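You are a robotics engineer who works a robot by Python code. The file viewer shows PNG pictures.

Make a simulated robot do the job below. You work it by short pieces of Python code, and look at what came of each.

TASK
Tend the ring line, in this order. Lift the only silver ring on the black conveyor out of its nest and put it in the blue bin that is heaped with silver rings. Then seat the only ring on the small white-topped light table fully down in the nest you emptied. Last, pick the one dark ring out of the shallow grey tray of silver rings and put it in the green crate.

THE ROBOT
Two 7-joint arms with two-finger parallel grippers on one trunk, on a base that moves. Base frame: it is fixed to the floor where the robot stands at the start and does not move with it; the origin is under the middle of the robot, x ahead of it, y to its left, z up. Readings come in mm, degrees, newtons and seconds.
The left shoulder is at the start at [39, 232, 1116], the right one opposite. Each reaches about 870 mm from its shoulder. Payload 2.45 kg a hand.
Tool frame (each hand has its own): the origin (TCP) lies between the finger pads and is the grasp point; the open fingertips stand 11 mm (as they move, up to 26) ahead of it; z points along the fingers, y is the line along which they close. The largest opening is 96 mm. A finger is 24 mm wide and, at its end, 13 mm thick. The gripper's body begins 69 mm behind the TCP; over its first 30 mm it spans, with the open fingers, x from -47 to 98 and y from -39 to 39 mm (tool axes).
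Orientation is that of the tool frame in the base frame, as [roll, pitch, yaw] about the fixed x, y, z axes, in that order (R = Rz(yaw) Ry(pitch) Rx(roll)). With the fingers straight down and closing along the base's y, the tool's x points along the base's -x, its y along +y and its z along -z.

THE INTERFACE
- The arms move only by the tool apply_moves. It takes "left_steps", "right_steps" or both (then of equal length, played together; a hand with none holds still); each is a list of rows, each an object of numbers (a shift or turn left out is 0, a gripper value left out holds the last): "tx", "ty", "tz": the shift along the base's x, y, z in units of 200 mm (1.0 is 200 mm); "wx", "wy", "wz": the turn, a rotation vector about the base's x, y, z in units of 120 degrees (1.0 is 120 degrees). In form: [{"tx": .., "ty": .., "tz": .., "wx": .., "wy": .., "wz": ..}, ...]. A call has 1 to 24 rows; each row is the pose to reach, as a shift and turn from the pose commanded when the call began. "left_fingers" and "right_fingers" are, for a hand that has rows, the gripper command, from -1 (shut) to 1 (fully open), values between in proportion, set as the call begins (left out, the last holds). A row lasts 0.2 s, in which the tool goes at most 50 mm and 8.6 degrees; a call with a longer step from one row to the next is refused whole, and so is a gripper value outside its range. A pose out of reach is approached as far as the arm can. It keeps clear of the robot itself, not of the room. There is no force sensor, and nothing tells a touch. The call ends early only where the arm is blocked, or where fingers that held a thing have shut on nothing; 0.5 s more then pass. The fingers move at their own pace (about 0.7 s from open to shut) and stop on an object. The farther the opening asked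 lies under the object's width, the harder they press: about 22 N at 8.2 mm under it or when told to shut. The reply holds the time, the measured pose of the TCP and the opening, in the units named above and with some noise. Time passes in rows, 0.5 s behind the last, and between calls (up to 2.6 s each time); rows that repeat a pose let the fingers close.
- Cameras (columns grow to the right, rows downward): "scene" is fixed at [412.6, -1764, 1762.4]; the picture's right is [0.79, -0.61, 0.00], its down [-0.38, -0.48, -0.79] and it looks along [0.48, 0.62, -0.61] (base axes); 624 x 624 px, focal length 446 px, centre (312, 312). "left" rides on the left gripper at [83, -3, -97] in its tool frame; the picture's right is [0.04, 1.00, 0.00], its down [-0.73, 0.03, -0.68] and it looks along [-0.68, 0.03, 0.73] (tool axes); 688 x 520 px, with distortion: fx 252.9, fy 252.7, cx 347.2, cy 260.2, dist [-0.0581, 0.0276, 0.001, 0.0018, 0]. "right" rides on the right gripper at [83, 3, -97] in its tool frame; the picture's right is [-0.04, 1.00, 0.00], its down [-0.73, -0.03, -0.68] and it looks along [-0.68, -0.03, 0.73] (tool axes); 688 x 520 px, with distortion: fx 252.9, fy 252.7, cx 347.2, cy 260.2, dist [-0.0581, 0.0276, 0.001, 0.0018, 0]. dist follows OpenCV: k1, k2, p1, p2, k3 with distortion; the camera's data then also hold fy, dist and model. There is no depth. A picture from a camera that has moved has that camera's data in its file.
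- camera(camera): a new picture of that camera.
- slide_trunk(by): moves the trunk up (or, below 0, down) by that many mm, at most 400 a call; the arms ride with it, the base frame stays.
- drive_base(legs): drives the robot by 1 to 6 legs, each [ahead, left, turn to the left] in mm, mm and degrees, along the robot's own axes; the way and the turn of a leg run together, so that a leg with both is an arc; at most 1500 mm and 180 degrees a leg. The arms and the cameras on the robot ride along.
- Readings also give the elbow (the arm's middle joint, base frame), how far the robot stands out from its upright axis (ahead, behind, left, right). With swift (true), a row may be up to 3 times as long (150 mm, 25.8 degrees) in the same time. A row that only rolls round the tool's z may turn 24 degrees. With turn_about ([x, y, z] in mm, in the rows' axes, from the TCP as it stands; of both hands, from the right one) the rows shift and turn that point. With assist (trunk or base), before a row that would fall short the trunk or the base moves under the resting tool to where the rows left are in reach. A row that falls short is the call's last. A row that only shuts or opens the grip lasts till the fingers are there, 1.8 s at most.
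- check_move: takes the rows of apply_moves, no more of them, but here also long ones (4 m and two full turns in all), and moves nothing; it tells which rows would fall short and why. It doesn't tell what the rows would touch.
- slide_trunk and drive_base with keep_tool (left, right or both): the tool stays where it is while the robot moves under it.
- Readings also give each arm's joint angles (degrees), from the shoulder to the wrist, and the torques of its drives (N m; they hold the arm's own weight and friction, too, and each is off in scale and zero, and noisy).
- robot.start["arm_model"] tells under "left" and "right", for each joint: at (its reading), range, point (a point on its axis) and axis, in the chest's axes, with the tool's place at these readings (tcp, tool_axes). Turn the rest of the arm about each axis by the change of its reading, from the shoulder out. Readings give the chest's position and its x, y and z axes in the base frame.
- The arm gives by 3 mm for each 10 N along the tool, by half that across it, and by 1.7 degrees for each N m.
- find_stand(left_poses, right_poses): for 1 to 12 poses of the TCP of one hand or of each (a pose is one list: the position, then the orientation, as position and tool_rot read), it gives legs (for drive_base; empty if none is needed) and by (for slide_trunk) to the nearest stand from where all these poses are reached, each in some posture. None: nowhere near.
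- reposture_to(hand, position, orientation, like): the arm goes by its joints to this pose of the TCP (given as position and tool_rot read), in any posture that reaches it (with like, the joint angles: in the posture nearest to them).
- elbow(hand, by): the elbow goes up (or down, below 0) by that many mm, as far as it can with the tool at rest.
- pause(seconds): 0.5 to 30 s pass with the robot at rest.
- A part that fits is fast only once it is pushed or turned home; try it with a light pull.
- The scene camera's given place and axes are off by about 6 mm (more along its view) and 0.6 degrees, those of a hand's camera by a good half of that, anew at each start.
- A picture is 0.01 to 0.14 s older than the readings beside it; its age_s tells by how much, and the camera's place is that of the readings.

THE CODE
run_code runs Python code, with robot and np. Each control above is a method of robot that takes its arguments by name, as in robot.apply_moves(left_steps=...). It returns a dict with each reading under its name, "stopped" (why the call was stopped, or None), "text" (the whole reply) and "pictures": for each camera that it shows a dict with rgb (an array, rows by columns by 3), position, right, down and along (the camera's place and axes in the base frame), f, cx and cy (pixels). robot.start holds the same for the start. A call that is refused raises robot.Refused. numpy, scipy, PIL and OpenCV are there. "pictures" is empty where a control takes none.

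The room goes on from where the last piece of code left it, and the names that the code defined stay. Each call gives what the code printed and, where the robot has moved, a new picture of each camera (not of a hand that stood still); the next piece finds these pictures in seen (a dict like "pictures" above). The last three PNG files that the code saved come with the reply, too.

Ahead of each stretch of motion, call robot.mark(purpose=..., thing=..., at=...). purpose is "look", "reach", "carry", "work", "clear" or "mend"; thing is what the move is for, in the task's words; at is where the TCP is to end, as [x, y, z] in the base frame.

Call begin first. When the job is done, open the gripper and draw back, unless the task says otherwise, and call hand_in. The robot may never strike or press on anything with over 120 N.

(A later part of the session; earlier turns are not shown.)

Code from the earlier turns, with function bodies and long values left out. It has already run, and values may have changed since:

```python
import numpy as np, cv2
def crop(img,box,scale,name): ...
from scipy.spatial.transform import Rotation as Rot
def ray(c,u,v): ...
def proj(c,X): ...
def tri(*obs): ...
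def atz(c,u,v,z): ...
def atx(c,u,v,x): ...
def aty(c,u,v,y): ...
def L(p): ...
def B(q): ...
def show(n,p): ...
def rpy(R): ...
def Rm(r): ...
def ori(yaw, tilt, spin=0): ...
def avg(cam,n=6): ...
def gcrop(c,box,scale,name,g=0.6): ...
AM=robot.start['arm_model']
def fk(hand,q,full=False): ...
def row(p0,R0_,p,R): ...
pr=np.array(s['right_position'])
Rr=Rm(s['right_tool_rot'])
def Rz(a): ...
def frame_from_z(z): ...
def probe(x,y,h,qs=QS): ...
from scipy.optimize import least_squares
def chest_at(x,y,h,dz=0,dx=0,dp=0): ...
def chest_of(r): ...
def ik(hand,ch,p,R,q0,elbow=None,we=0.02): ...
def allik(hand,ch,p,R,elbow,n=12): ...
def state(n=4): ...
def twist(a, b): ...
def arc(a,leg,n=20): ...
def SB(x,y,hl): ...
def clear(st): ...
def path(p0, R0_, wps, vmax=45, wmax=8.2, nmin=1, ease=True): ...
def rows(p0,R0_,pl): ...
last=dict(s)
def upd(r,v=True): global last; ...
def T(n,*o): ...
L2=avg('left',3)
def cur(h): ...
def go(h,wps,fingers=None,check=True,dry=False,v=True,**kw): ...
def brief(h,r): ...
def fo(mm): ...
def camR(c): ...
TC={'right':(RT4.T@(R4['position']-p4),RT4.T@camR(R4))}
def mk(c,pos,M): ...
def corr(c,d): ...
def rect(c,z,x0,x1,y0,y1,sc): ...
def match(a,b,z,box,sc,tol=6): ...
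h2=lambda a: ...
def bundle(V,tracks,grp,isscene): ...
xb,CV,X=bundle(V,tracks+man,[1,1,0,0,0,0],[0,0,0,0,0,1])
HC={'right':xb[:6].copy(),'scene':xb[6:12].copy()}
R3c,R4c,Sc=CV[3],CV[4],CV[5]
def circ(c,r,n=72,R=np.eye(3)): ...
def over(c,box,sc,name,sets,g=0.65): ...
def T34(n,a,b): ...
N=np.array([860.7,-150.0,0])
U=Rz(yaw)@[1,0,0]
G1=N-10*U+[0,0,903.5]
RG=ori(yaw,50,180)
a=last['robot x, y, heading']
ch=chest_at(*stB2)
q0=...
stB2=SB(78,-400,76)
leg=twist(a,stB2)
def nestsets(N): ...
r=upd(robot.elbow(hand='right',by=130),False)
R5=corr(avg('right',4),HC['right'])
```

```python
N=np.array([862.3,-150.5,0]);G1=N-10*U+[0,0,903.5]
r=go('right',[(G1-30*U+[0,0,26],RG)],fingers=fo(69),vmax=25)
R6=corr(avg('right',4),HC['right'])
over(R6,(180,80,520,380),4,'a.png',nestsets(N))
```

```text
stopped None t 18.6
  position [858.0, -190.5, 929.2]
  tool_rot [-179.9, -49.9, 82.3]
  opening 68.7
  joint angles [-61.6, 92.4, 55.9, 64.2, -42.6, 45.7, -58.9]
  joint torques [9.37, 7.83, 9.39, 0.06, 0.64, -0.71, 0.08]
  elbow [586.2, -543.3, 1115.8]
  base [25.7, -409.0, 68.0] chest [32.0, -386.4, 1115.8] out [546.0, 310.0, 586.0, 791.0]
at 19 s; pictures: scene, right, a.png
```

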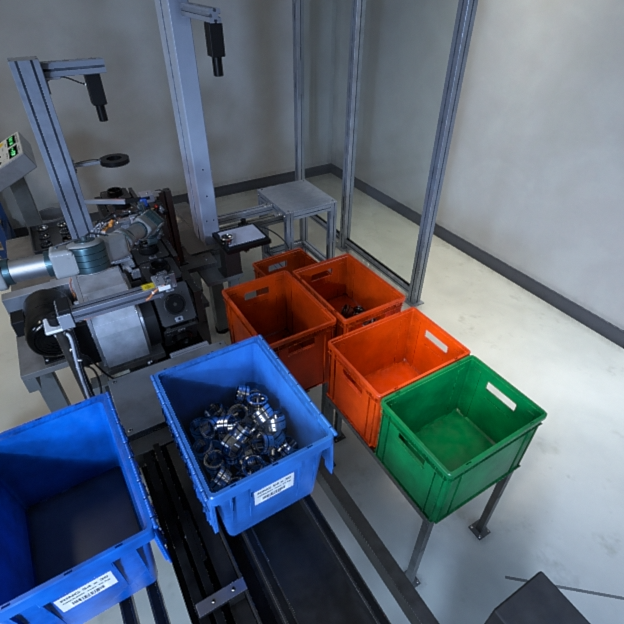

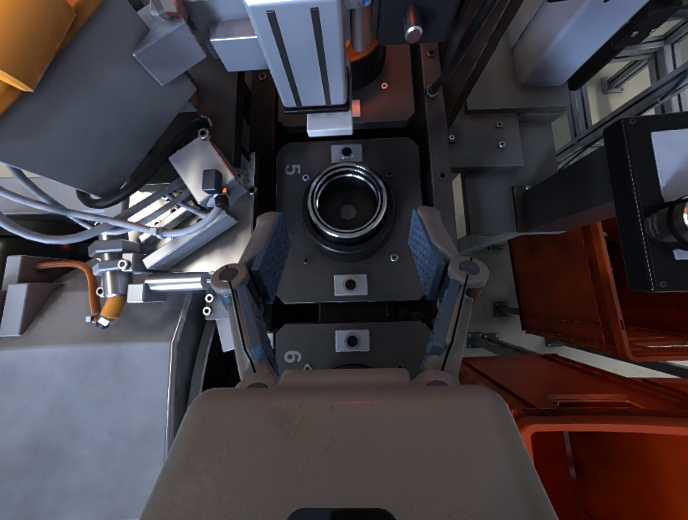

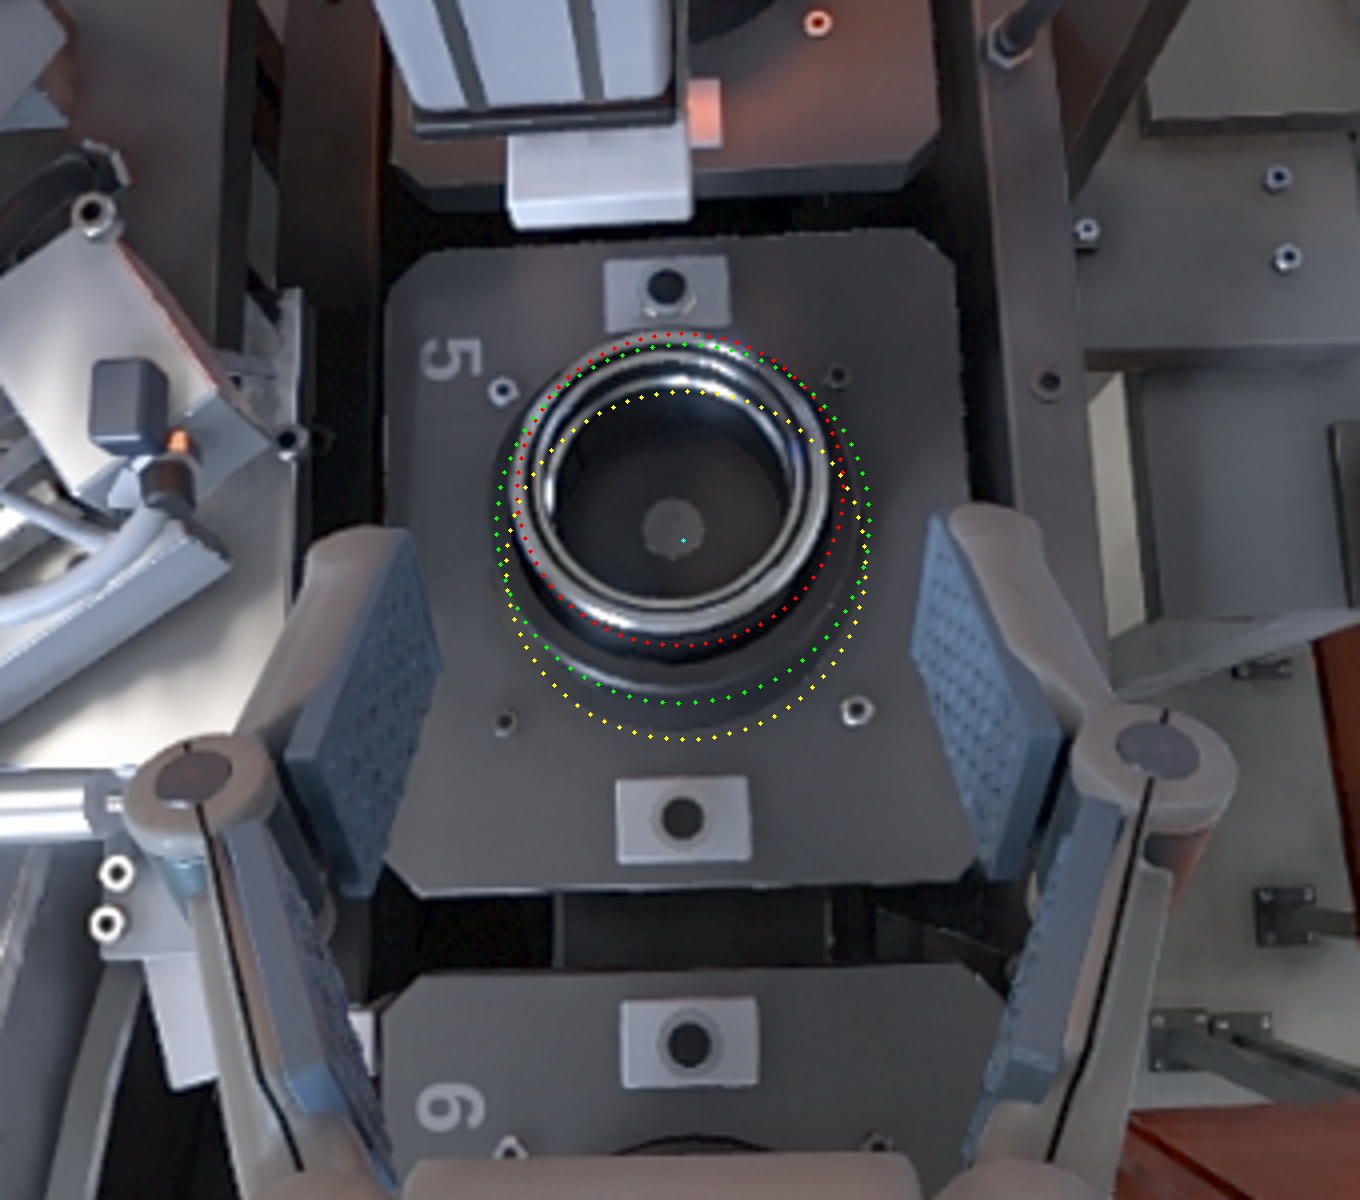

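```python
def cp(box,sc): return lambda u,v:(box[0]+u/sc-.5,box[1]+v/sc-.5)
f4=cp((300,110),8);f4b=cp((300,260),8);f6=cp((180,80),4)
o4=[f4(490,242),f4(523,1019),f4(244,398),f4(747,374),f4(252,885),f4(779,863),f4b(537,148)]
PM=np.array([atz(R4c,*o,851.2) for o in o4]);print(PM, PM[:6].mean(0),np.array([L(p-PM[:6].mean(0)) for p in PM]))
NM=np.array([*PM[:6].mean(0)[:2],0]);print(NM,atz(R4c,*f4(508,592),864))
def pnp(c,P3,uv,sp=3,sr=.15,px=.25):
    def mkc(x): return mk(c,c['position']+x[:3],Rot.from_rotvec(x[3:],degrees=True).as_matrix()@camR(c))
    f=lambda x:np.r_[((proj(mkc(x),P3)-np.array(uv))/px).ravel(),x[:3]/sp,x[3:]/sr]
    r=least_squares(f,np.zeros(6));print('pnp',r.x.round(2),'res',(r.fun[:-6]*px).round(2));return mkc(r.x)
def tool_of(c,hand='right'):
    t=corr(mk(c,*TC[hand]),HC[hand]);R=camR(c)@camR(t).T;return c['position']-R@t['position'],R
o6=[f6(667,286),f6(682,818),f6(503,390),f6(837,375),f6(506,721),f6(857,709),f6(689,1045)]
R6c=pnp(R6,PM,o6);pt,Rt=tool_of(R6c);print(pt,rpy(Rt),tool_of(R6)[0],cur('right')[0])
T('ring',(R6c,*f6(671,485)),(R4c,*f4(516,502)),(R3c,*h2((707.5,274))))
T('dot',(R6c,*f6(673,528)),(R4c,*f4(508,592)),(R3c,*h2((707,296))))
T('foot l',(R6c,*f6(513,229)),(R4c,*f4(326,137)));T('foot r',(R6c,*f6(692,220)),(R4c,*f4(566,126)))
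T('block r',(R6c,*f6(268,440)),(R4c,*h2((598,318))));T('block n',(R6c,*f6(229,566)),(R4c,*h2((567,377))));T('fit',(R6c,*f6(165,480)),(R4c,*h2((568,335))))
T('rod end',(R6c,*f6(85,800)),(R5,*h2((566,459))))
```

```text
[[ 869.1  -90.2  851.2]
 [ 854.1 -203.9  851.2]
 [ 830.5 -107.9  851.2]
 [ 901.5 -116.9  851.2]
 [ 820.7 -179.2  851.2]
 [ 892.2 -188.3  851.2]
 [ 848.3 -248.1  851.2]] [ 861.35       -147.73333333  851.2       ] [[  -0.   58.    0.]
 [   0.  -57.    0.]
 [ -36.   35.    0.]
 [  36.   36.    0.]
 [ -36.  -37.    0.]
 [  36.  -36.    0.]
 [   1. -101.    0.]]
[ 861.35       -147.73333333    0.        ] [ 861.1 -149.   864. ]
pnp [ 0.52 -0.93  0.2  -0.    0.   -0.01] res [ 0.19 -0.04  0.25 -0.43  0.08  0.18  0.21 -0.02 -0.87  0.4  -0.09  0.18
  0.23 -0.24]
[ 856.69785223 -191.24487403  930.83452433] [-179.91001978  -50.14775912   82.24518275] [ 856.17917962 -190.31565466  930.63332295] [ 858.  -190.5  929.2]
ring [ 861.2 -150.   891.8] line [874. -33. 892.] [0.5, 0.2, 0.4]
dot [ 861.3 -147.9  861.9] line [873. -31. 862.] [0.1, 0.2, 0.2]
foot l [ 844.5 -119.7  922.3] line [853.  -5. 922.] [0.1, 0.1]
foot r [ 870.1 -122.5  921.4] line [879.  -5. 921.] [0.1, 0.1]
block r [ 805.7 -144.4  923.3] line [818. -35. 923.] [1.1, 1.1]
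block n [ 779.3 -146.2  879.3] line [792. -40. 879.] [0.3, 0.3]
fit [ 792.3 -149.9  925.9] line [805. -42. 926.] [0.0, 0.0]
rod end [ 784.7 -198.7  931.4] line [804. -92. 931.] [6.5, 6.5]
at 19 s; pictures: none, as the robot has not moved
```

```python
def rel(h,ds,fingers=None,v=True,rots=None,check=True):
    rs=[dict(tx=float(d[0])/200,ty=float(d[1])/200,tz=float(d[2])/200) for d in ds]
    if rots is not None:
        for a,w in zip(rs,rots): a.update(wx=float(w[0])/120,wy=float(w[1])/120,wz=float(w[2])/120)
    a={h+'_steps':rs}
    if check:
        t=robot.check_move(**a)['text']
        if 'every row' not in t: raise RuntimeError(t)
    if fingers is not None:a[h+'_fingers']=fingers
    r=upd(robot.apply_moves(**a),False)
    if v: brief(h,r)
    return r
d=np.array([2.8,31.3,-27])
rel('right',[d*k for k in (.3,.6,.85,1)])
rel('right',[[0,0,0]],fingers=-1)
R7=corr(avg('right',4),HC['right'])
N=np.array([861.2,-149.5,0])
over(R7,(180,80,520,380),4,'a.png',[])
```

```text
stopped None t 19.9
  position [860.4, -159.3, 902.4]
  tool_rot [-180.0, -49.9, 82.3]
  opening 68.7
  joint angles [-63.3, 99.7, 46.3, 59.3, -27.1, 40.4, -67.5]
  joint torques [11.27, 7.19, 8.53, -1.32, 0.6, -0.53, 0.09]
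  elbow [594.5, -506.0, 1125.8]
  base [25.7, -409.0, 68.0] chest [32.9, -386.4, 1117.3] out [577.0, 310.0, 586.0, 780.0]
stopped None t 21.4
  position [858.5, -158.8, 903.3]
  tool_rot [-179.8, -49.9, 82.0]
  opening 53.5
  joint angles [-62.8, 99.5, 46.1, 59.7, -27.7, 40.4, -66.8]
  joint torques [11.6, 7.83, 8.86, -1.8, 0.81, -0.52, 0.05]
  elbow [596.3, -509.5, 1125.2]
  base [25.7, -409.0, 68.0] chest [33.2, -386.3, 1117.3] out [577.0, 310.0, 586.0, 780.0]
at 21 s; pictures: scene, right, a.png
```

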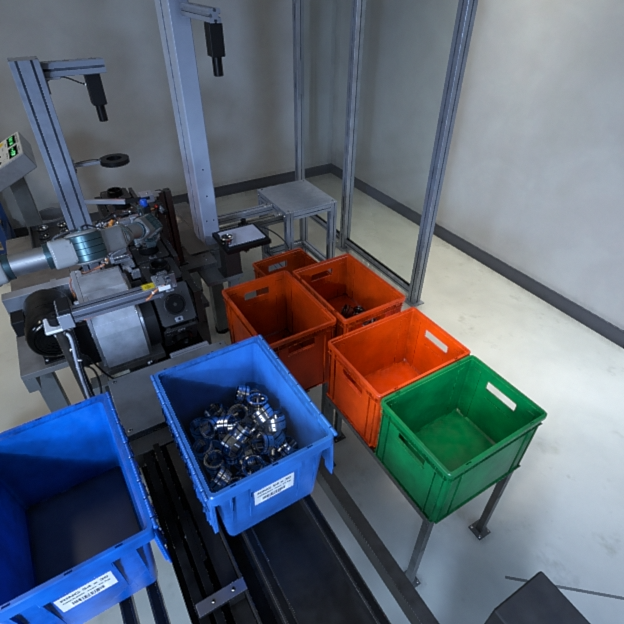

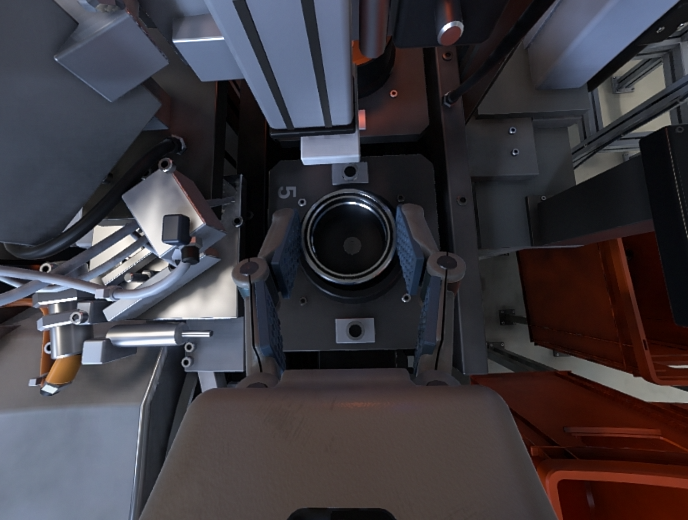

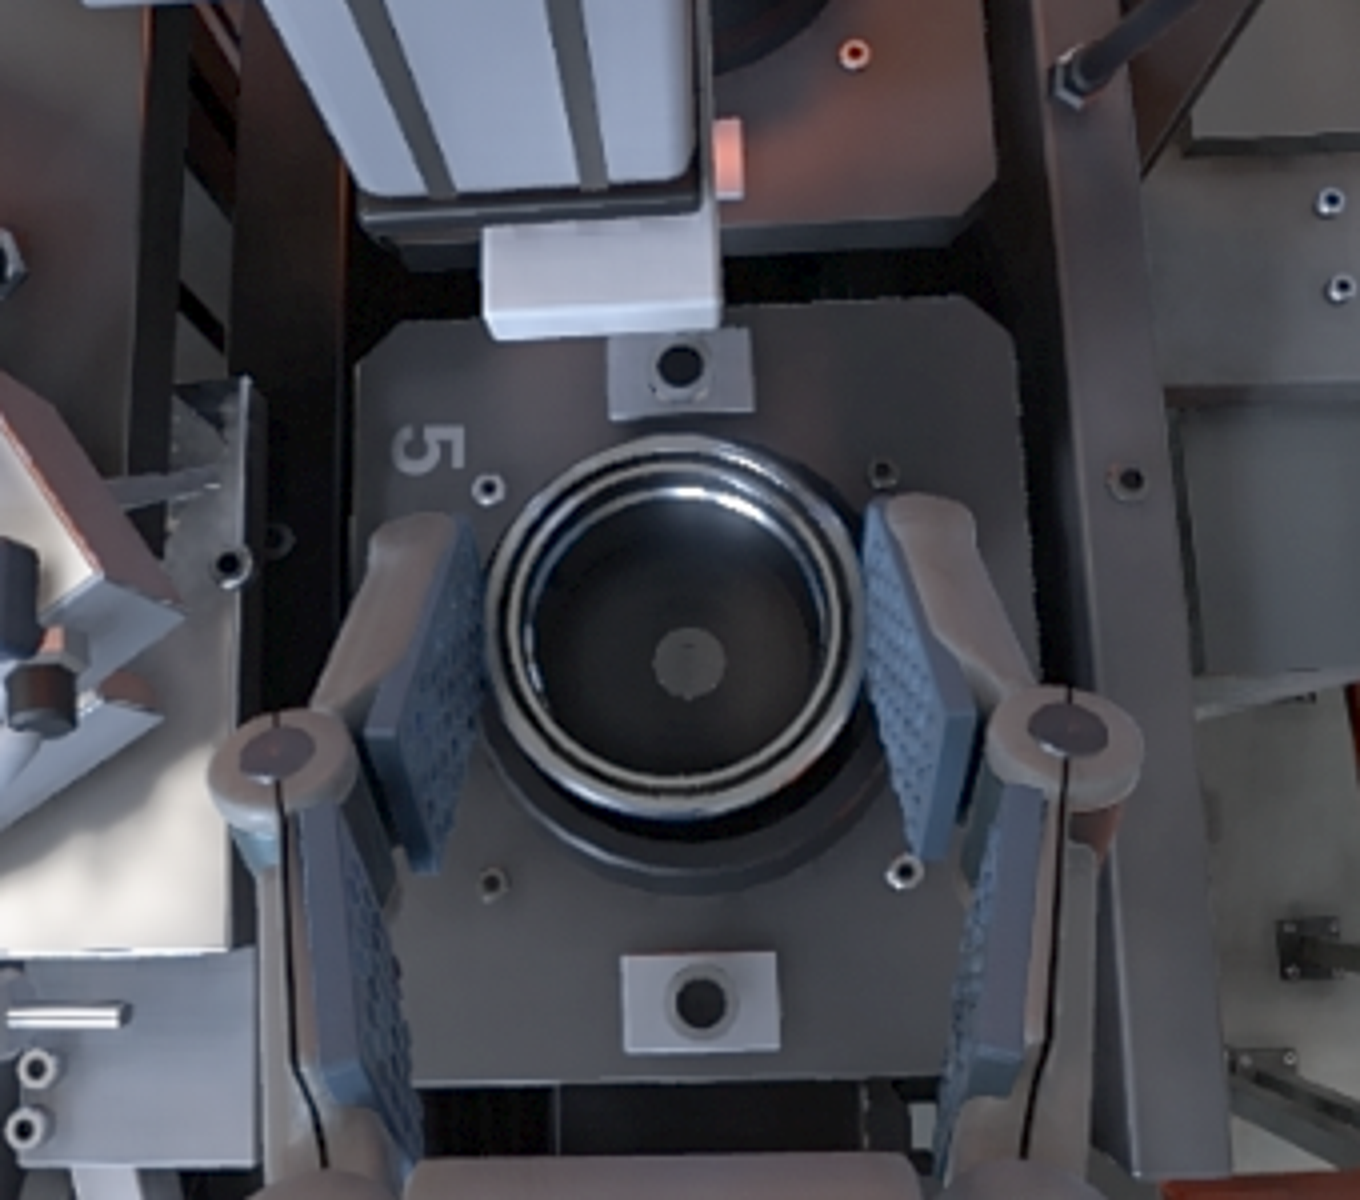

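```python
o7=[f6(680,366),f6(701,1002),f6(488,487),f6(883,471),f6(492,884),f6(905,871)]
R7c=pnp(R7,PM[:6],o7);G_seat=tool_of(R7c);print(G_seat[0],rpy(G_seat[1]))
T('heap ring',(Sc,1030/4-.5,312+347/4-.5),(CV[0],388/4-.5,130+805/4-.5))
for n,u,v in [('b1',151.5,376),('b2',260,335),('b3',336,434),('b4',208,500)]: show(n,atz(Sc,u,v,924))
def jac(hand,q):
    T0,R0_=fk(hand,q);J=[]
    for i in range(7):
        d=np.zeros(7);d[i]=.05;T1,R1_=fk(hand,q+d);J.append(np.r_[(T1-T0)/1000,Rot.from_matrix(R1_@R0_.T).as_rotvec()]/np.radians(.05))
    return np.array(J).T,T0,R0_
def sim(hand,ch,q,pl,it=4,lam=0.02,k=0,qr=None):
    c,A=ch;lo,hi=np.array(AM[hand]['range']).T;q=np.array(q,float);out=[]
    if qr is None: qr=(lo+hi)/2
    for p,R in pl:
        for _ in range(it):
            J,T0,R0_=jac(hand,q);e=np.r_[(A.T@(p-c)-T0)/1000,Rot.from_matrix(A.T@R@R0_.T).as_rotvec()]
            Ji=J.T@np.linalg.inv(J@J.T+lam**2*np.eye(6));q=np.clip(q+np.degrees(Ji@e)+k*(np.eye(7)-np.linalg.pinv(J)@J)@(qr-q),lo+2,hi-2)
        T0,R0_,pts=fk(hand,q,True);out.append((q.copy(),c+pts@A.T,np.linalg.norm(c+A@T0-p)))
    return out
cB=chest_at(13,-390,47.2)
tests=[(chest_at(0,0,0),AM['right']['at'],path(pr,Rr,[([350,-465,1125],ori(30,10,180))]),[23.4,132.8,-14.1,109.8,-44.7,75.4,-25.3]),
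(cB,[23.3,132.7,-14.1,109.8,-44.7,75.5,-25.3],path([591,-452,1126],ori(77,10,180),[([775,-320,1090],ori(65,50,180))]),[-7.1,113.1,7,90.1,-48,36.6,-25.5]),
(cB,[-7.1,113.1,7,90.1,-48,36.6,-25.5],path([775,-320,1090],ori(65,50,180),[([835,-240,995],ori(82,50,180))],vmax=35),[-59,122.5,43.3,56.3,-18.4,47.9,-67.3]),
(chest_of(last),[-56.4,80.9,70.4,75.6,-63,57.9,-45],path([834,-241,995],RG,[([858,-190,929],RG)],vmax=25),[-61.6,92.4,55.9,64.2,-42.6,45.7,-58.9])]
for c_,q_,pl_,qe in tests:
    print('true',qe)
    for k in [0,0.01,0.03]: print('  ',k,sim('right',c_,q_,pl_,k=k)[-1][0].round(1))
```

```text
pnp [-1.13 -0.14  1.    0.01 -0.01  0.02] res [ 0.34 -0.47  0.2  -0.74  0.32  0.48 -0.38 -0.04 -0.62  0.47  0.15  0.31]
[ 858.30883681 -158.89154501  903.87400392] [-179.68762042  -49.97378521   81.99359256]
heap ring [  776.2 -1072.8   860.4] line [ 913. -959.  860.] [10.6, 10.6]
b1 [ 587.7 -888.4  924. ] line [ 701. -802.  924.]
b2 [ 892.4 -922.1  924. ] line [1008. -794.  924.]
b3 [  844.4 -1310.3   924. ] line [ 1012. -1185.   924.]
b4 [  544.9 -1275.5   924. ] line [  711. -1191.   924.]
true [23.4, 132.8, -14.1, 109.8, -44.7, 75.4, -25.3]
   0 [ 17.1 144.4 -20.  109.2 -32.8  66.7 -36.3]
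   0.01 [ 19.9 137.8 -16.3 109.2 -39.9  71.1 -29.8]
   0.03 [ 21.7 132.8 -13.5 109.2 -44.7  74.8 -25.6]
true [-7.1, 113.1, 7, 90.1, -48, 36.6, -25.5]
   0 [ -8.8 113.8   7.8  89.1 -46.5  36.4 -26.6]
   0.01 [ -8.7 114.4   7.   89.1 -45.3  35.9 -27.4]
   0.03 [ -8.4 115.4   5.7  89.1 -43.2  35.1 -28.7]
true [-59, 122.5, 43.3, 56.3, -18.4, 47.9, -67.3]
   0 [-61.2 123.4  44.9  53.7 -18.2  49.  -67.6]
   0.01 [-59.9 124.3  41.5  53.7 -14.9  48.6 -69.1]
   0.03 [-58.1 125.5  36.8  53.7 -10.3  48.3 -71.3]
true [-61.6, 92.4, 55.9, 64.2, -42.6, 45.7, -58.9]
   0 [-63.9  93.5  56.5  62.7 -40.3  45.2 -60.5]
   0.01 [-50.   94.4  40.4  62.7 -37.1  44.3 -62.1]
   0.03 [-33.7  97.4  18.3  62.7 -28.1  42.4 -66.5]
at 21 s; pictures: none, as the robot has not moved
```

```python
T('heap ring',(Sc,973/4-.5,312+325/4-.5),(CV[0],388/4-.5,130+805/4-.5))
def simshow(h,pl,every=3,q=None,ch=None):
    o=sim(h,ch or chest_of(last),last[h+'_joint angles'] if q is None else q,pl,k=0.002)
    for i,(q,pts,e) in enumerate(o):
        if i%every==0 or i==len(o)-1: print(i,q.round(),'tcp',L(pl[i][0]),'elb',L(pts[3]),'wr',L(pts[5]),round(e))
    return o[-1][0]
p0,R0_=cur('right')
for H in [1080,1140]:
    wps=[(p0+[0,0,20],R0_),(p0-40*U+[0,0,45],R0_),(B([860,-230,H-20]),ori(68,50,180)),(B([850,-550,H]),ori(15,48,180)),(B([850,-930,1030]),ori(-40,45,180)),(B([850,-930,880]),ori(-40,35,180))]
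    pl=path(p0,R0_,wps);simshow('right',pl)
```

```text
heap ring [  752.4 -1044.6   874.2] line [ 886. -934.  874.] [9.5, 9.5]
0 [-59.  99.  45.  60. -32.  42. -63.] tcp [872. -44. 924.] elb [ 657. -426. 1130.] wr [ 872. -202. 1058.] 0
3 [-36.  75.  60.  80. -78.  63. -35.] tcp [ 866. -152. 1001.] elb [ 633. -532. 1058.] wr [ 847. -309. 1134.] 0
6 [-37.  63.  83.  93. -94.  80. -20.] tcp [ 859. -265. 1062.] elb [ 601. -580. 1017.] wr [ 805. -413. 1196.] 0
9 [ -40.   51.   99.  104. -106.   89.   -7.] tcp [ 855. -397. 1070.] elb [ 554. -627.  983.] wr [ 751. -513. 1206.] 0
12 [ -45.   43.  111.  105. -116.   94.   -0.] tcp [ 851. -530. 1079.] elb [ 515. -661.  975.] wr [ 712. -597. 1217.] 0
15 [ -49.   37.  118.   99. -124.   93.    1.] tcp [ 850. -662. 1065.] elb [ 480. -685.  975.] wr [ 700. -680. 1206.] 0
18 [ -54.   35.  123.   86. -133.   87.    3.] tcp [ 850. -793. 1048.] elb [ 464. -703.  992.] wr [ 705. -762. 1191.] 0
21 [ -62.   38.  127.   62. -141.   76.    6.] tcp [ 850. -925. 1031.] elb [ 476. -712. 1034.] wr [ 725. -848. 1177.] 0
24 [ -55.   38.  117.   51. -141.   69.    4.] tcp [ 850. -930.  902.] elb [ 483. -697. 1004.] wr [ 746. -864. 1068.] 0
25 [ -55.   39.  116.   47. -140.   68.    3.] tcp [ 850. -930.  880.] elb [ 487. -694. 1002.] wr [ 750. -867. 1049.] 0
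0 [-59.  99.  45.  60. -32.  42. -63.] tcp [872. -44. 925.] elb [ 657. -426. 1130.] wr [ 872. -202. 1058.] 0
3 [-35.  78.  59.  78. -76.  63. -35.] tcp [ 867. -140. 1016.] elb [ 639. -521. 1070.] wr [ 852. -298. 1149.] 0
6 [-32.  73.  82.  85. -91.  85. -22.] tcp [ 860. -227. 1117.] elb [ 629. -542. 1054.] wr [ 822. -381. 1250.] 0
9 [ -32.   61.   99.   98. -106.   98.   -9.] tcp [ 856. -360. 1128.] elb [ 598. -581. 1009.] wr [ 765. -487. 1263.] 0
12 [ -35.   56.  114.  102. -119.  107.   -4.] tcp [ 852. -493. 1136.] elb [ 573. -610.  994.] wr [ 721. -575. 1274.] 0
15 [ -40.   49.  124.   99. -131.  107.   -5.] tcp [ 850. -624. 1119.] elb [ 542. -640.  983.] wr [ 701. -656. 1258.] 0
18 [ -44.   43.  129.   89. -141.   99.   -5.] tcp [ 850. -753. 1081.] elb [ 510. -666.  979.] wr [ 701. -736. 1224.] 0
21 [ -51.   42.  134.   71. -150.   86.   -2.] tcp [ 850. -881. 1044.] elb [ 498. -686. 1000.] wr [ 717. -819. 1189.] 0
24 [ -51.   41.  129.   55. -153.   76.   -1.] tcp [ 850. -930.  947.] elb [ 498. -684.  996.] wr [ 739. -860. 1106.] 0
26 [ -48.   41.  125.   47. -152.   71.   -3.] tcp [ 850. -930.  880.] elb [ 501. -678.  988.] wr [ 750. -867. 1049.] 0
at 21 s; pictures: none, as the robot has not moved
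```

```python
for H,t2 in [(1100,40),(1140,35)]:
    wps=[(p0+[0,0,20],R0_),(p0-28*U+[0,0,42],R0_),(B([895,-85,H-50]),ori(78,t2,180)),(B([900,-480,H]),ori(20,40,180)),(B([850,-930,1030]),ori(-40,45,180)),(B([850,-930,880]),ori(-40,35,180))]
    pl=path(p0,R0_,wps);simshow('right',pl,2)
```

```text
0 [-59.  99.  45.  60. -31.  42. -63.] tcp [872. -44. 924.] elb [ 657. -425. 1130.] wr [ 872. -202. 1057.] 0
2 [-41.  95.  45.  62. -55.  56. -46.] tcp [883. -77. 996.] elb [ 656. -451. 1137.] wr [ 878. -224. 1142.] 0
4 [-26.  93.  45.  63. -73.  69. -32.] tcp [ 895. -116. 1054.] elb [ 654. -465. 1140.] wr [ 875. -247. 1212.] 0
6 [ -14.   77.   58.   77. -101.   86.  -18.] tcp [ 896. -202. 1065.] elb [ 642. -505. 1060.] wr [ 848. -325. 1223.] 0
8 [ -14.   68.   73.   86. -114.   97.  -12.] tcp [ 898. -288. 1076.] elb [ 626. -524. 1018.] wr [ 823. -398. 1234.] 0
10 [ -16.   64.   86.   91. -124.  105.   -9.] tcp [ 899. -374. 1087.] elb [ 614. -539.  999.] wr [ 802. -465. 1245.] 0
12 [ -18.   62.   97.   92. -133.  111.   -9.] tcp [ 900. -460. 1097.] elb [ 606. -552.  994.] wr [ 785. -528. 1256.] 0
14 [ -21.   58.  108.   93. -142.  112.  -11.] tcp [ 893. -545. 1090.] elb [ 592. -569.  980.] wr [ 765. -588. 1246.] 0
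16 [ -25.   55.  117.   92. -149.  110.  -13.] tcp [ 883. -630. 1077.] elb [ 575. -589.  970.] wr [ 747. -647. 1231.] 0
18 [ -29.   52.  125.   88. -155.  106.  -14.] tcp [ 874. -716. 1063.] elb [ 560. -608.  967.] wr [ 734. -705. 1215.] 0
20 [ -35.   50.  133.   80. -160.   99.  -13.] tcp [ 864. -801. 1050.] elb [ 547. -629.  974.] wr [ 727. -762. 1200.] 0
22 [ -44.   48.  140.   69. -162.   88.   -9.] tcp [ 855. -886. 1037.] elb [ 530. -657.  993.] wr [ 725. -821. 1184.] 1
24 [ -48.   46.  139.   58. -162.   80.   -6.] tcp [ 850. -930.  988.] elb [ 517. -670.  998.] wr [ 733. -856. 1141.] 0
26 [ -44.   44.  134.   51. -161.   75.   -7.] tcp [ 850. -930.  902.] elb [ 514. -664.  981.] wr [ 746. -864. 1068.] 0
27 [ -44.   44.  132.   47. -161.   73.   -7.] tcp [ 850. -930.  880.] elb [ 515. -664.  981.] wr [ 750. -867. 1049.] 0
0 [-59.  99.  45.  60. -31.  42. -63.] tcp [872. -44. 924.] elb [ 657. -425. 1130.] wr [ 872. -202. 1057.] 0
2 [-41.  96.  45.  62. -56.  57. -46.] tcp [880. -76. 997.] elb [ 656. -450. 1139.] wr [ 877. -220. 1145.] 0
4 [-35. 106.  45.  49. -60.  73. -41.] tcp [ 894.  -84. 1083.] elb [ 650. -410. 1190.] wr [ 885. -205. 1251.] 0
6 [ -9.  90.  43.  67. -89.  83. -22.] tcp [ 896. -164. 1100.] elb [ 652. -478. 1131.] wr [ 861. -280. 1267.] 0
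8 [   1.   76.   59.   79. -113.  101.  -15.] tcp [ 897. -250. 1111.] elb [ 645. -492. 1058.] wr [ 836. -359. 1276.] 0
10 [   1.   70.   74.   85. -126.  111.  -13.] tcp [ 898. -336. 1122.] elb [ 636. -500. 1028.] wr [ 813. -431. 1284.] 0
12 [  -4.   69.   88.   88. -136.  113.  -13.] tcp [ 899. -423. 1133.] elb [ 630. -514. 1020.] wr [ 793. -499. 1293.] 13
14 [ -12.   67.  102.   89. -145.  113.  -14.] tcp [ 897. -508. 1133.] elb [ 621. -536. 1014.] wr [ 774. -562. 1291.] 19
16 [ -19.   62.  114.   91. -151.  113.  -15.] tcp [ 888. -592. 1113.] elb [ 602. -563.  995.] wr [ 754. -621. 1268.] 11
18 [ -24.   58.  123.   89. -158.  112.  -17.] tcp [ 878. -676. 1092.] elb [ 585. -584.  983.] wr [ 739. -678. 1245.] 0
20 [ -30.   55.  132.   84. -162.  105.  -17.] tcp [ 869. -760. 1072.] elb [ 567. -608.  980.] wr [ 730. -735. 1222.] 1
22 [ -40.   50.  138.   75. -162.   94.  -12.] tcp [ 860. -844. 1051.] elb [ 542. -642.  987.] wr [ 726. -792. 1199.] 2
24 [ -50.   47.  142.   61. -162.   82.   -6.] tcp [ 850. -928. 1031.] elb [ 522. -672. 1010.] wr [ 726. -850. 1177.] 1
26 [ -45.   45.  136.   55. -161.   78.   -6.] tcp [ 850. -930.  945.] elb [ 515. -667.  988.] wr [ 739. -860. 1105.] 0
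28 [ -44.   44.  132.   47. -161.   73.   -7.] tcp [ 850. -930.  880.] elb [ 515. -664.  981.] wr [ 750. -867. 1049.] 0
at 21 s; pictures: none, as the robot has not moved
```

```python
ch=chest_of(last)
wps=[(p0+[0,0,19],R0_),(p0-28*U+[0,0,40],R0_),(B([875,-110,1070]),ori(80,48,180))]
pl=path(p0,R0_,wps,vmax=30);qa=simshow('right',pl,3)
pb,Rb=B([850,-930,1050]),ori(-40,45,180)
qb,e,pts=ik('right',ch,pb,Rb,np.array([60,135,-90,60,-70,30,30.]),B([420,-700,1250]));print(qb.round(),e,L(pts[3]))
def jshow(h,ch,qa,qb,n=10):
    for k in np.linspace(0,1,n+1):
        T0,RT,pts=fk(h,np.array(qa)*(1-k)+np.array(qb)*k,True);c,A=ch;print(round(k,1),'tcp',L(c+A@T0),'z',(A@RT[:,2]).round(2),'y',(A@RT[:,1]).round(2),'elb',L(c+A@pts[3]),'wr',L(c+A@pts[5]))
jshow('right',ch,qa,qb)
simshow('right',path(pb,Rb,[(B([850,-930,880]),ori(-40,35,180))]),2,q=qb)
```

```text
0 [-61. 100.  45.  59. -29.  41. -65.] tcp [872. -42. 917.] elb [ 657. -422. 1129.] wr [ 872. -200. 1050.] 0
3 [-42.  91.  46.  66. -54.  52. -49.] tcp [873. -82. 981.] elb [ 654. -472. 1118.] wr [ 871. -239. 1116.] 0
6 [-32.  89.  53.  67. -68.  66. -39.] tcp [ 875. -106. 1057.] elb [ 652. -480. 1118.] wr [ 869. -260. 1195.] 0
7 [-30.  89.  54.  67. -70.  68. -38.] tcp [ 875. -110. 1070.] elb [ 652. -480. 1120.] wr [ 869. -263. 1208.] 0
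[  59.  147. -116.   59.  -45.   28.    9.] 0.028072215668562578 [ 461. -691. 1268.]
0.0 tcp [ 875. -110. 1070.] z [ 0.13  0.73 -0.67] y [ 0.98 -0.17 -0.  ] elb [ 652. -480. 1120.] wr [ 869. -263. 1208.]
0.1 tcp [ 871.  -85. 1060.] z [ 0.15  0.68 -0.72] y [ 0.98 -0.22 -0.01] elb [ 654. -462. 1147.] wr [ 859. -227. 1210.]
0.2 tcp [ 881.  -84. 1057.] z [ 0.21  0.61 -0.77] y [ 0.95 -0.31  0.02] elb [ 651. -454. 1177.] wr [ 855. -214. 1216.]
0.3 tcp [ 907. -109. 1063.] z [ 0.31  0.52 -0.8 ] y [ 0.9  -0.43  0.06] elb [ 643. -457. 1208.] wr [ 859. -224. 1227.]
0.4 tcp [ 944. -161. 1077.] z [ 0.42  0.42 -0.8 ] y [ 0.81 -0.58  0.12] elb [ 631. -470. 1239.] wr [ 869. -259. 1243.]
0.5 tcp [ 983. -242. 1098.] z [ 0.54  0.3  -0.79] y [ 0.66 -0.73  0.17] elb [ 615. -494. 1265.] wr [ 881. -318. 1261.]
0.6 tcp [1013. -351. 1121.] z [ 0.64  0.16 -0.75] y [ 0.45 -0.87  0.19] elb [ 594. -525. 1286.] wr [ 887. -402. 1277.]
0.7 tcp [1023. -486. 1137.] z [ 0.7   0.   -0.72] y [ 0.19 -0.96  0.18] elb [ 568. -564. 1298.] wr [ 880. -506. 1285.]
0.8 tcp [1003. -637. 1136.] z [ 0.71 -0.17 -0.69] y [-0.1  -0.99  0.14] elb [ 537. -607. 1300.] wr [ 854. -623. 1278.]
0.9 tcp [ 946. -791. 1108.] z [ 0.65 -0.33 -0.68] y [-0.39 -0.92  0.07] elb [ 501. -651. 1290.] wr [ 803. -743. 1249.]
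1.0 tcp [ 850. -930. 1050.] z [ 0.54 -0.45 -0.71] y [-0.64 -0.77  0.  ] elb [ 461. -691. 1268.] wr [ 727. -852. 1196.]
0 [  60.  145. -117.   59.  -45.   27.    9.] tcp [ 850. -930. 1029.] elb [ 470. -692. 1257.] wr [ 735. -849. 1174.] 10
2 [  69.  141. -124.   55.  -45.   28.    8.] tcp [ 850. -930.  944.] elb [ 486. -702. 1211.] wr [ 741. -861. 1105.] 0
4 [  79.  137. -130.   48.  -46.   30.    6.] tcp [ 850. -930.  880.] elb [ 501. -704. 1164.] wr [ 750. -867. 1049.] 0
at 21 s; pictures: none, as the robot has not moved
```

```python
robot.mark(purpose='carry',thing='silver ring from the black conveyor',at=[float(x) for x in B([860,-930,880])])
ds=[[0,0,8],[0,0,19],-14*U+[0,0,24],-30*U+[0,0,44],-42*U+[0,0,85],-52*U+[0,0,130],-58*U+[0,0,165],-60*U+[0,0,180]]
r=rel('right',ds)
R8=corr(avg('right',4),HC['right'])
over(R8,(180,80,520,380),4,'a.png',[])
```

```text
stopped None t 23.5
  position [852.6, -218.2, 1083.0]
  tool_rot [-179.7, -49.8, 81.9]
  opening 53.5
  joint angles [-32.0, 90.5, 56.8, 64.8, -66.2, 69.0, -41.3]
  joint torques [8.26, 17.31, 9.52, 2.13, 0.97, -1.15, -0.01]
  elbow [581.0, -558.7, 1128.4]
  base [25.7, -409.0, 68.0] chest [34.6, -386.7, 1115.8] out [520.0, 310.0, 586.0, 796.0]
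at 24 s; pictures: scene, right, a.png
```

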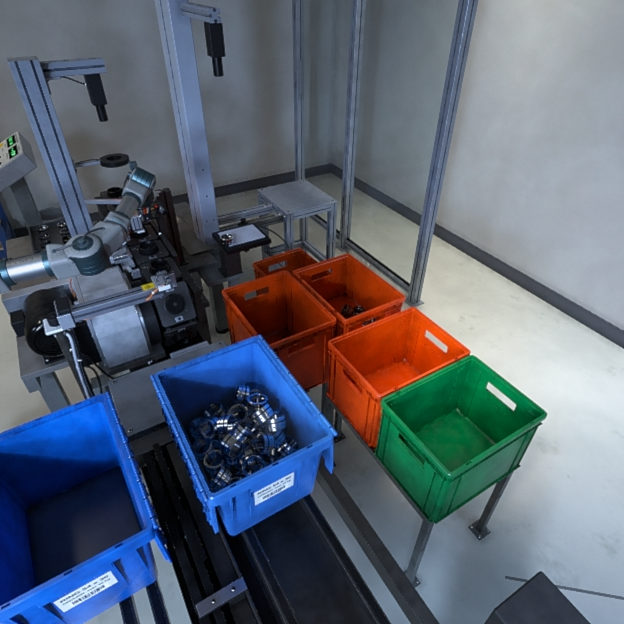

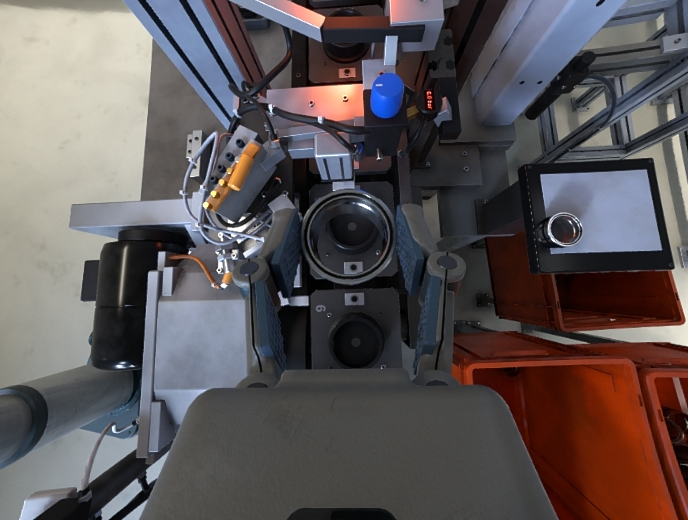

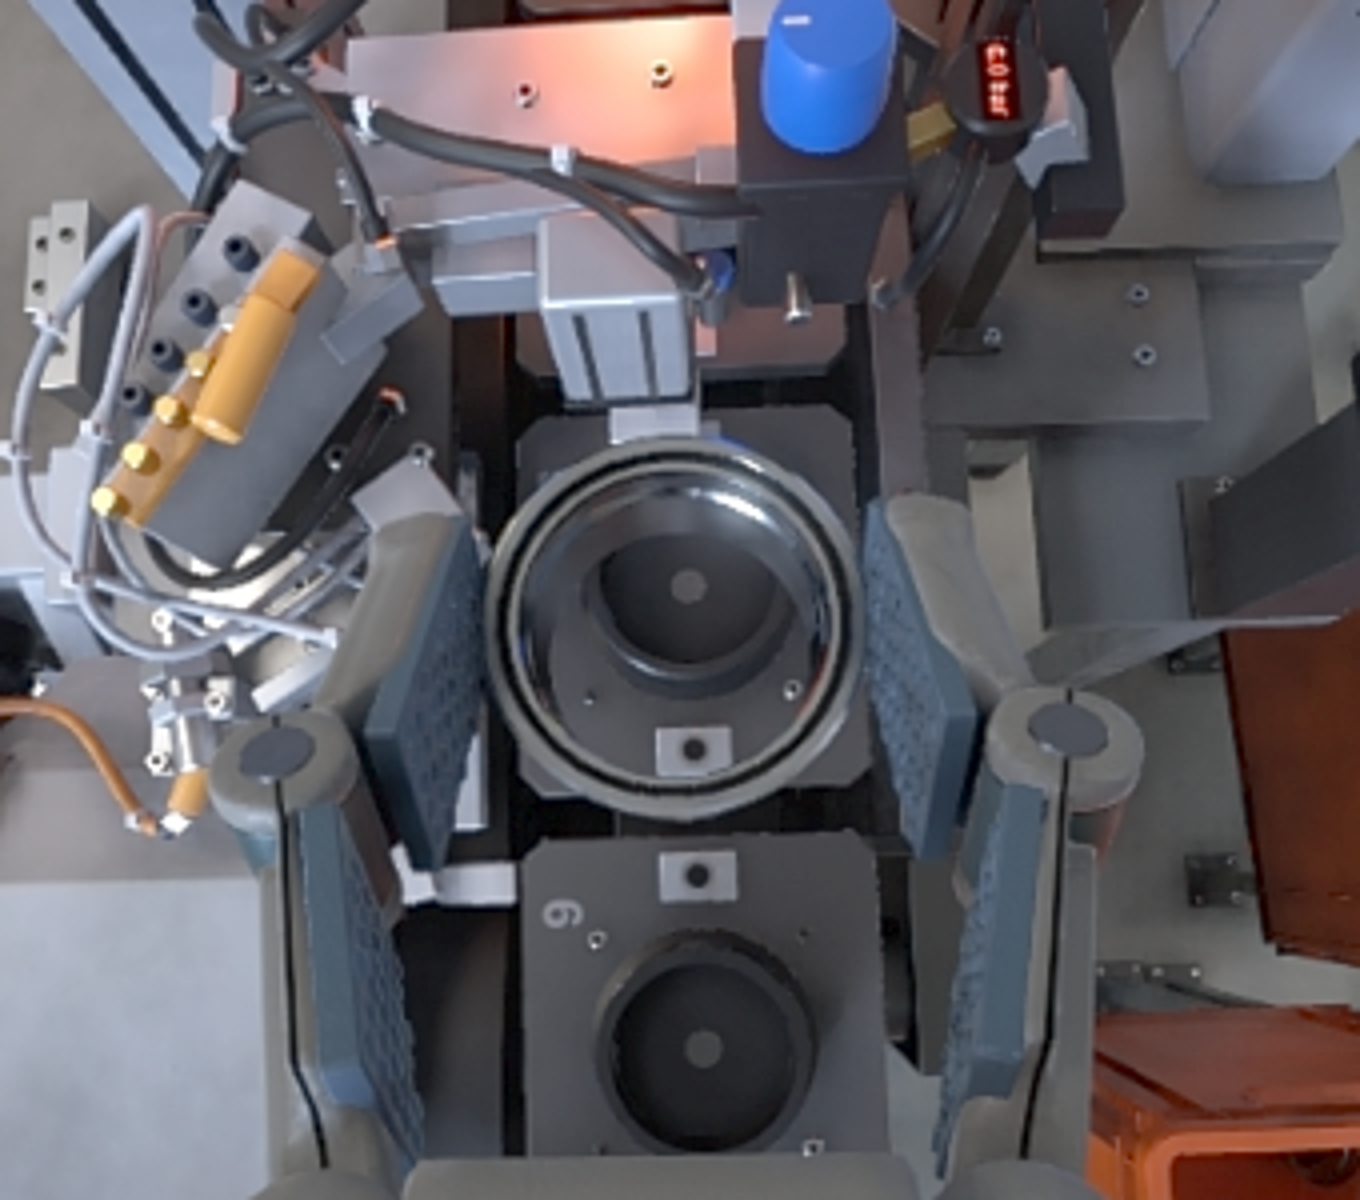

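```python
T('knob base',(R8,*f6(822,152)),(R3c,*cp((170,0),5)(955,12)))
T('box corner',(R8,*f6(738,185)),(R3c,*cp((170,0),5)(900,70)))
T('knob top',(R8,388,81),(CV[0],290+875/3.5,260+601/3.5))
T('lt ring',(R8,565.3,227.8),(R4c,*h2((1274,383.5))),(R3c,*h2((1078.5,205.5))))
ch=chest_of(last);qa=np.array(last['right_joint angles'])
pb,Rb=B([865,-915,1040]),ori(-32,45,180)
qb,e,pts=ik('right',ch,pb,Rb,np.array([75,135,-110,60,-55,30,15.]),B([470,-720,1190]));print(qb.round(),e,L(pts[3]))
jshow('right',ch,qa,qb)
simshow('right',path(pb,Rb,[(B([850,-930,880]),ori(-38,35,180))]),2,q=qb)
```

```text
knob base [ 903.8  -87.3 1000.2] line [ 907.   35. 1000.] [2.3, 2.3]
box corner [ 884.8  -96.2 1003.8] line [ 890.   23. 1004.] [0.1, 0.1]
knob top [ 906.4  -80.6 1030.1] line [ 909.   42. 1030.] [1.0, 1.0]
lt ring [1191.1 -194.8  820.7] line [1206.  -33.  821.] [1.0, 1.6, 1.2]
[  63.  147. -113.   58.  -42.   29.   -3.] 0.08213995388796891 [ 461. -701. 1250.]
0.0 tcp [ 874. -105. 1087.] z [ 0.1   0.76 -0.64] y [ 0.99 -0.13 -0.  ] elb [ 655. -474. 1127.] wr [ 874. -263. 1220.]
0.1 tcp [ 870.  -80. 1082.] z [ 0.13  0.71 -0.69] y [ 0.98 -0.17  0.  ] elb [ 655. -458. 1153.] wr [ 864. -228. 1225.]
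0.2 tcp [ 881.  -78. 1084.] z [ 0.19  0.65 -0.74] y [ 0.97 -0.25  0.03] elb [ 651. -451. 1183.] wr [ 859. -216. 1236.]
0.3 tcp [ 906. -101. 1094.] z [ 0.3   0.57 -0.76] y [ 0.93 -0.37  0.08] elb [ 643. -455. 1215.] wr [ 861. -227. 1251.]
0.4 tcp [ 942. -152. 1111.] z [ 0.42  0.48 -0.77] y [ 0.85 -0.52  0.14] elb [ 630. -470. 1244.] wr [ 870. -263. 1270.]
0.5 tcp [ 981. -232. 1134.] z [ 0.55  0.37 -0.75] y [ 0.71 -0.68  0.19] elb [ 613. -496. 1269.] wr [ 880. -323. 1289.]
0.6 tcp [1012. -341. 1155.] z [ 0.65  0.24 -0.72] y [ 0.53 -0.82  0.21] elb [ 592. -530. 1288.] wr [ 885. -408. 1303.]
0.7 tcp [1024. -476. 1165.] z [ 0.73  0.08 -0.68] y [ 0.29 -0.94  0.19] elb [ 565. -571. 1296.] wr [ 878. -512. 1307.]
0.8 tcp [1007. -627. 1155.] z [ 0.74 -0.09 -0.66] y [ 0.01 -0.99  0.14] elb [ 535. -616. 1294.] wr [ 853. -630. 1292.]
0.9 tcp [ 955. -779. 1114.] z [ 0.7  -0.25 -0.67] y [-0.27 -0.96  0.07] elb [ 500. -660. 1278.] wr [ 804. -748. 1252.]
1.0 tcp [ 865. -915. 1040.] z [ 0.6  -0.37 -0.71] y [-0.53 -0.85  0.  ] elb [ 461. -701. 1250.] wr [ 732. -855. 1186.]
0 [  64.  145. -115.   58.  -42.   29.   -2.] tcp [ 863. -917. 1020.] elb [ 470. -700. 1241.] wr [ 740. -851. 1165.] 12
2 [  71.  141. -123.   54.  -42.   28.    0.] tcp [ 856. -924.  940.] elb [ 485. -705. 1204.] wr [ 741. -864. 1101.] 0
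4 [  78.  137. -130.   48.  -42.   30.    1.] tcp [ 850. -930.  880.] elb [ 501. -705. 1164.] wr [ 748. -870. 1049.] 0
at 24 s; pictures: none, as the robot has not moved
```

```python
def ik2(h,ch,p,R,q0,el):
    q,e,pts=ik(h,ch,p,R,np.array(q0,float),el,0.3)
    o=sim(h,ch,q,[(p,R)],it=12,lam=0.005)[-1];return o[0],o[2],o[1]
pb=B([855,-915,1035])
qb,e,pts=ik2('right',ch,pb,Rb,[75,135,-110,60,-55,30,15.],B([470,-720,1200]));print(qb.round(),e,L(pts[3]))
jshow('right',ch,qa,qb,5)
assert e<1 and qb[1]<144
r=upd(robot.reposture_to(hand='right',position=[float(x) for x in pb],orientation=[float(x) for x in rpy(Rb)],like=[float(x) for x in qb]),False);brief('right',r)
R9=corr(avg('right',4),HC['right']);S9=corr(avg('scene',4),HC['scene'])
gcrop(R9,(120,30,570,390),3,'a.png',0.7);gcrop(S9,(130,300,350,520),5,'b.png',0.7)
```

```text
[  64.  145. -112.   62.  -46.   28.    0.] 54.47691950914479 [ 471. -698. 1243.]
0.0 tcp [ 874. -105. 1087.] z [ 0.1   0.76 -0.64] y [ 0.99 -0.13 -0.  ] elb [ 655. -474. 1127.] wr [ 874. -263. 1220.]
0.2 tcp [ 879.  -77. 1082.] z [ 0.2   0.65 -0.74] y [ 0.97 -0.25  0.03] elb [ 651. -452. 1181.] wr [ 857. -215. 1234.]
0.4 tcp [ 938. -146. 1103.] z [ 0.42  0.49 -0.77] y [ 0.85 -0.51  0.14] elb [ 631. -471. 1240.] wr [ 866. -257. 1262.]
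0.6 tcp [1007. -327. 1137.] z [ 0.64  0.25 -0.73] y [ 0.55 -0.81  0.21] elb [ 595. -530. 1282.] wr [ 883. -395. 1287.]
0.8 tcp [1009. -600. 1127.] z [ 0.73 -0.06 -0.69] y [ 0.06 -0.99  0.15] elb [ 541. -614. 1287.] wr [ 859. -608. 1269.]
1.0 tcp [ 881. -876. 1008.] z [ 0.6  -0.32 -0.74] y [-0.47 -0.88  0.01] elb [ 471. -698. 1243.] wr [ 751. -826. 1160.]
Traceback (most recent call last):
  File "code38", line 8, in <module>
    assert e<1 and qb[1]<144
           ^^^^^^^^^^^^^^^^^
AssertionError
at 24 s; pictures: none, as the robot has not moved
```

```python
qb,e,pts=ik2('right',ch,pb,Rb,[50,135,-130,60,-25,30,0.],B([515,-640,1320]));print(qb.round(),e,L(pts[3]))
jshow('right',ch,qa,qb,10)
simshow('right',path(pb,Rb,[(B([850,-930,880]),ori(-38,35,180))]),2,q=qb)
```

```text
[  43.  137. -137.   61.   35.   26.  -49.] 0.08941759657076548 [ 515. -638. 1290.]
0.0 tcp [ 874. -105. 1087.] z [ 0.1   0.76 -0.64] y [ 0.99 -0.13 -0.  ] elb [ 655. -474. 1127.] wr [ 874. -263. 1220.]
0.1 tcp [ 853.  -77. 1053.] z [ 0.02  0.73 -0.68] y [ 0.99 -0.1  -0.07] elb [ 656. -459. 1145.] wr [ 868. -227. 1194.]
0.2 tcp [ 848.  -74. 1022.] z [-0.    0.69 -0.72] y [ 0.98 -0.13 -0.13] elb [ 654. -451. 1167.] wr [ 867. -215. 1172.]
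0.3 tcp [862. -96. 998.] z [ 0.02  0.65 -0.76] y [ 0.96 -0.23 -0.17] elb [ 650. -452. 1189.] wr [ 875. -230. 1155.]
0.4 tcp [ 892. -143.  983.] z [ 0.1   0.6  -0.79] y [ 0.91 -0.38 -0.18] elb [ 642. -460. 1213.] wr [ 888. -269. 1147.]
0.5 tcp [ 932. -217.  979.] z [ 0.22  0.54 -0.81] y [ 0.81 -0.56 -0.16] elb [ 632. -476. 1236.] wr [ 902. -333. 1148.]
0.6 tcp [ 971. -318.  987.] z [ 0.36  0.44 -0.82] y [ 0.65 -0.75 -0.12] elb [ 618. -500. 1257.] wr [ 909. -419. 1156.]
0.7 tcp [ 996. -447. 1002.] z [ 0.51  0.3  -0.81] y [ 0.42 -0.91 -0.07] elb [ 600. -530. 1274.] wr [ 900. -522. 1169.]
0.8 tcp [ 992. -597. 1019.] z [ 0.62  0.11 -0.78] y [ 0.12 -0.99 -0.04] elb [ 577. -564. 1286.] wr [ 868. -636. 1180.]
0.9 tcp [ 947. -758. 1032.] z [ 0.66 -0.13 -0.74] y [-0.21 -0.98 -0.02] elb [ 548. -601. 1291.] wr [ 809. -750. 1186.]
1.0 tcp [ 855. -915. 1035.] z [ 0.6  -0.37 -0.71] y [-0.53 -0.85  0.  ] elb [ 515. -638. 1290.] wr [ 722. -855. 1181.]
0 [  44.  136. -139.   60.   35.   26.  -48.] tcp [ 854. -917. 1016.] elb [ 521. -641. 1280.] wr [ 725. -857. 1165.] 0
2 [  53.  129. -145.   55.   32.   26.  -42.] tcp [ 852. -924.  938.] elb [ 543. -650. 1232.] wr [ 746. -856. 1099.] 20
4 [  65.  127. -145.   49.   17.   26.  -30.] tcp [ 850. -930.  880.] elb [ 548. -662. 1191.] wr [ 769. -846. 1056.] 59
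at 24 s; pictures: none, as the robot has not moved
```

```python
pb,Rb=B([885,-925,1040]),ori(-42,45,180)
qb,e,pts=ik2('right',ch,pb,Rb,[70,140,-110,55,-55,30,15.],B([490,-700,1215]));print(qb.round(),e,L(pts[3]))
jshow('right',ch,qa,qb,10)
simshow('right',path(pb,Rb,[(B([850,-930,860]),ori(-42,35,180))]),2,q=qb)
```

```text
[  69.  143. -105.   51.  -68.   37.   21.] 0.09248151604083288 [ 481. -702. 1221.]
0.0 tcp [ 874. -105. 1087.] z [ 0.1   0.76 -0.64] y [ 0.99 -0.13 -0.  ] elb [ 655. -474. 1127.] wr [ 874. -263. 1220.]
0.1 tcp [ 880.  -88. 1084.] z [ 0.16  0.7  -0.7 ] y [ 0.98 -0.22  0.  ] elb [ 655. -459. 1152.] wr [ 867. -235. 1229.]
0.2 tcp [ 899.  -93. 1091.] z [ 0.25  0.62 -0.74] y [ 0.94 -0.34  0.03] elb [ 651. -454. 1181.] wr [ 864. -227. 1245.]
0.3 tcp [ 930. -122. 1107.] z [ 0.37  0.53 -0.76] y [ 0.87 -0.48  0.09] elb [ 643. -460. 1210.] wr [ 868. -241. 1265.]
0.4 tcp [ 967. -178. 1131.] z [ 0.5   0.42 -0.76] y [ 0.75 -0.64  0.15] elb [ 632. -476. 1238.] wr [ 875. -277. 1287.]
0.5 tcp [1005. -263. 1157.] z [ 0.63  0.28 -0.73] y [ 0.58 -0.79  0.19] elb [ 616. -502. 1260.] wr [ 884. -337. 1308.]
0.6 tcp [1031. -375. 1179.] z [ 0.71  0.12 -0.69] y [ 0.35 -0.91  0.2 ] elb [ 596. -537. 1275.] wr [ 889. -419. 1321.]
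0.7 tcp [1039. -509. 1187.] z [ 0.75 -0.05 -0.66] y [ 0.09 -0.98  0.18] elb [ 573. -577. 1280.] wr [ 883. -519. 1322.]
0.8 tcp [1019. -655. 1170.] z [ 0.73 -0.22 -0.64] y [-0.19 -0.98  0.12] elb [ 545. -621. 1273.] wr [ 862. -630. 1303.]
0.9 tcp [ 968. -799. 1122.] z [ 0.66 -0.37 -0.66] y [-0.45 -0.89  0.05] elb [ 515. -664. 1253.] wr [ 823. -742. 1258.]
1.0 tcp [ 885. -925. 1040.] z [ 0.53 -0.47 -0.71] y [-0.67 -0.74  0.  ] elb [ 481. -702. 1221.] wr [ 764. -843. 1186.]
0 [  70.  143. -107.   52.  -69.   36.   21.] tcp [ 882. -926. 1022.] elb [ 480. -705. 1215.] wr [ 763. -845. 1171.] 0
2 [  77.  142. -114.   52.  -69.   35.   21.] tcp [ 868. -927.  950.] elb [ 482. -713. 1184.] wr [ 758. -853. 1108.] 0
4 [  85.  140. -120.   49.  -70.   34.   18.] tcp [ 854. -929.  878.] elb [ 487. -716. 1143.] wr [ 753. -861. 1045.] 0
5 [  87.  140. -122.   47.  -69.   34.   17.] tcp [ 850. -930.  860.] elb [ 489. -716. 1132.] wr [ 752. -863. 1029.] 0
at 24 s; pictures: none, as the robot has not moved
```

```python
def repost(h,p,R,q):
    r=upd(robot.reposture_to(hand=h,position=[float(x) for x in p],orientation=[float(x) for x in rpy(R)],like=[float(x) for x in q]),False);brief(h,r);return r
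r=repost('right',pb,Rb,qb)
R9=corr(avg('right',4),HC['right']);S9=corr(avg('scene',4),HC['scene'])
gcrop(R9,(120,30,570,390),3,'a.png',0.7);gcrop(S9,(130,280,350,520),5,'b.png',0.7)
```

```text
stopped None t 29.2
  position [754.0, -1035.5, 1039.0]
  tool_rot [-179.8, -44.9, -42.0]
  opening 53.5
  joint angles [-55.9, 50.6, 140.8, 51.8, -161.4, 76.8, -1.0]
  joint torques [-12.21, 10.41, 2.43, 9.18, 0.03, -1.35, 0.07]
  elbow [438.9, -739.7, 1045.1]
  base [25.7, -408.9, 68.0] chest [32.3, -390.7, 1126.7] out [491.0, 356.0, 585.0, 949.0]
at 29 s; pictures: scene, right, a.png, b.png
```

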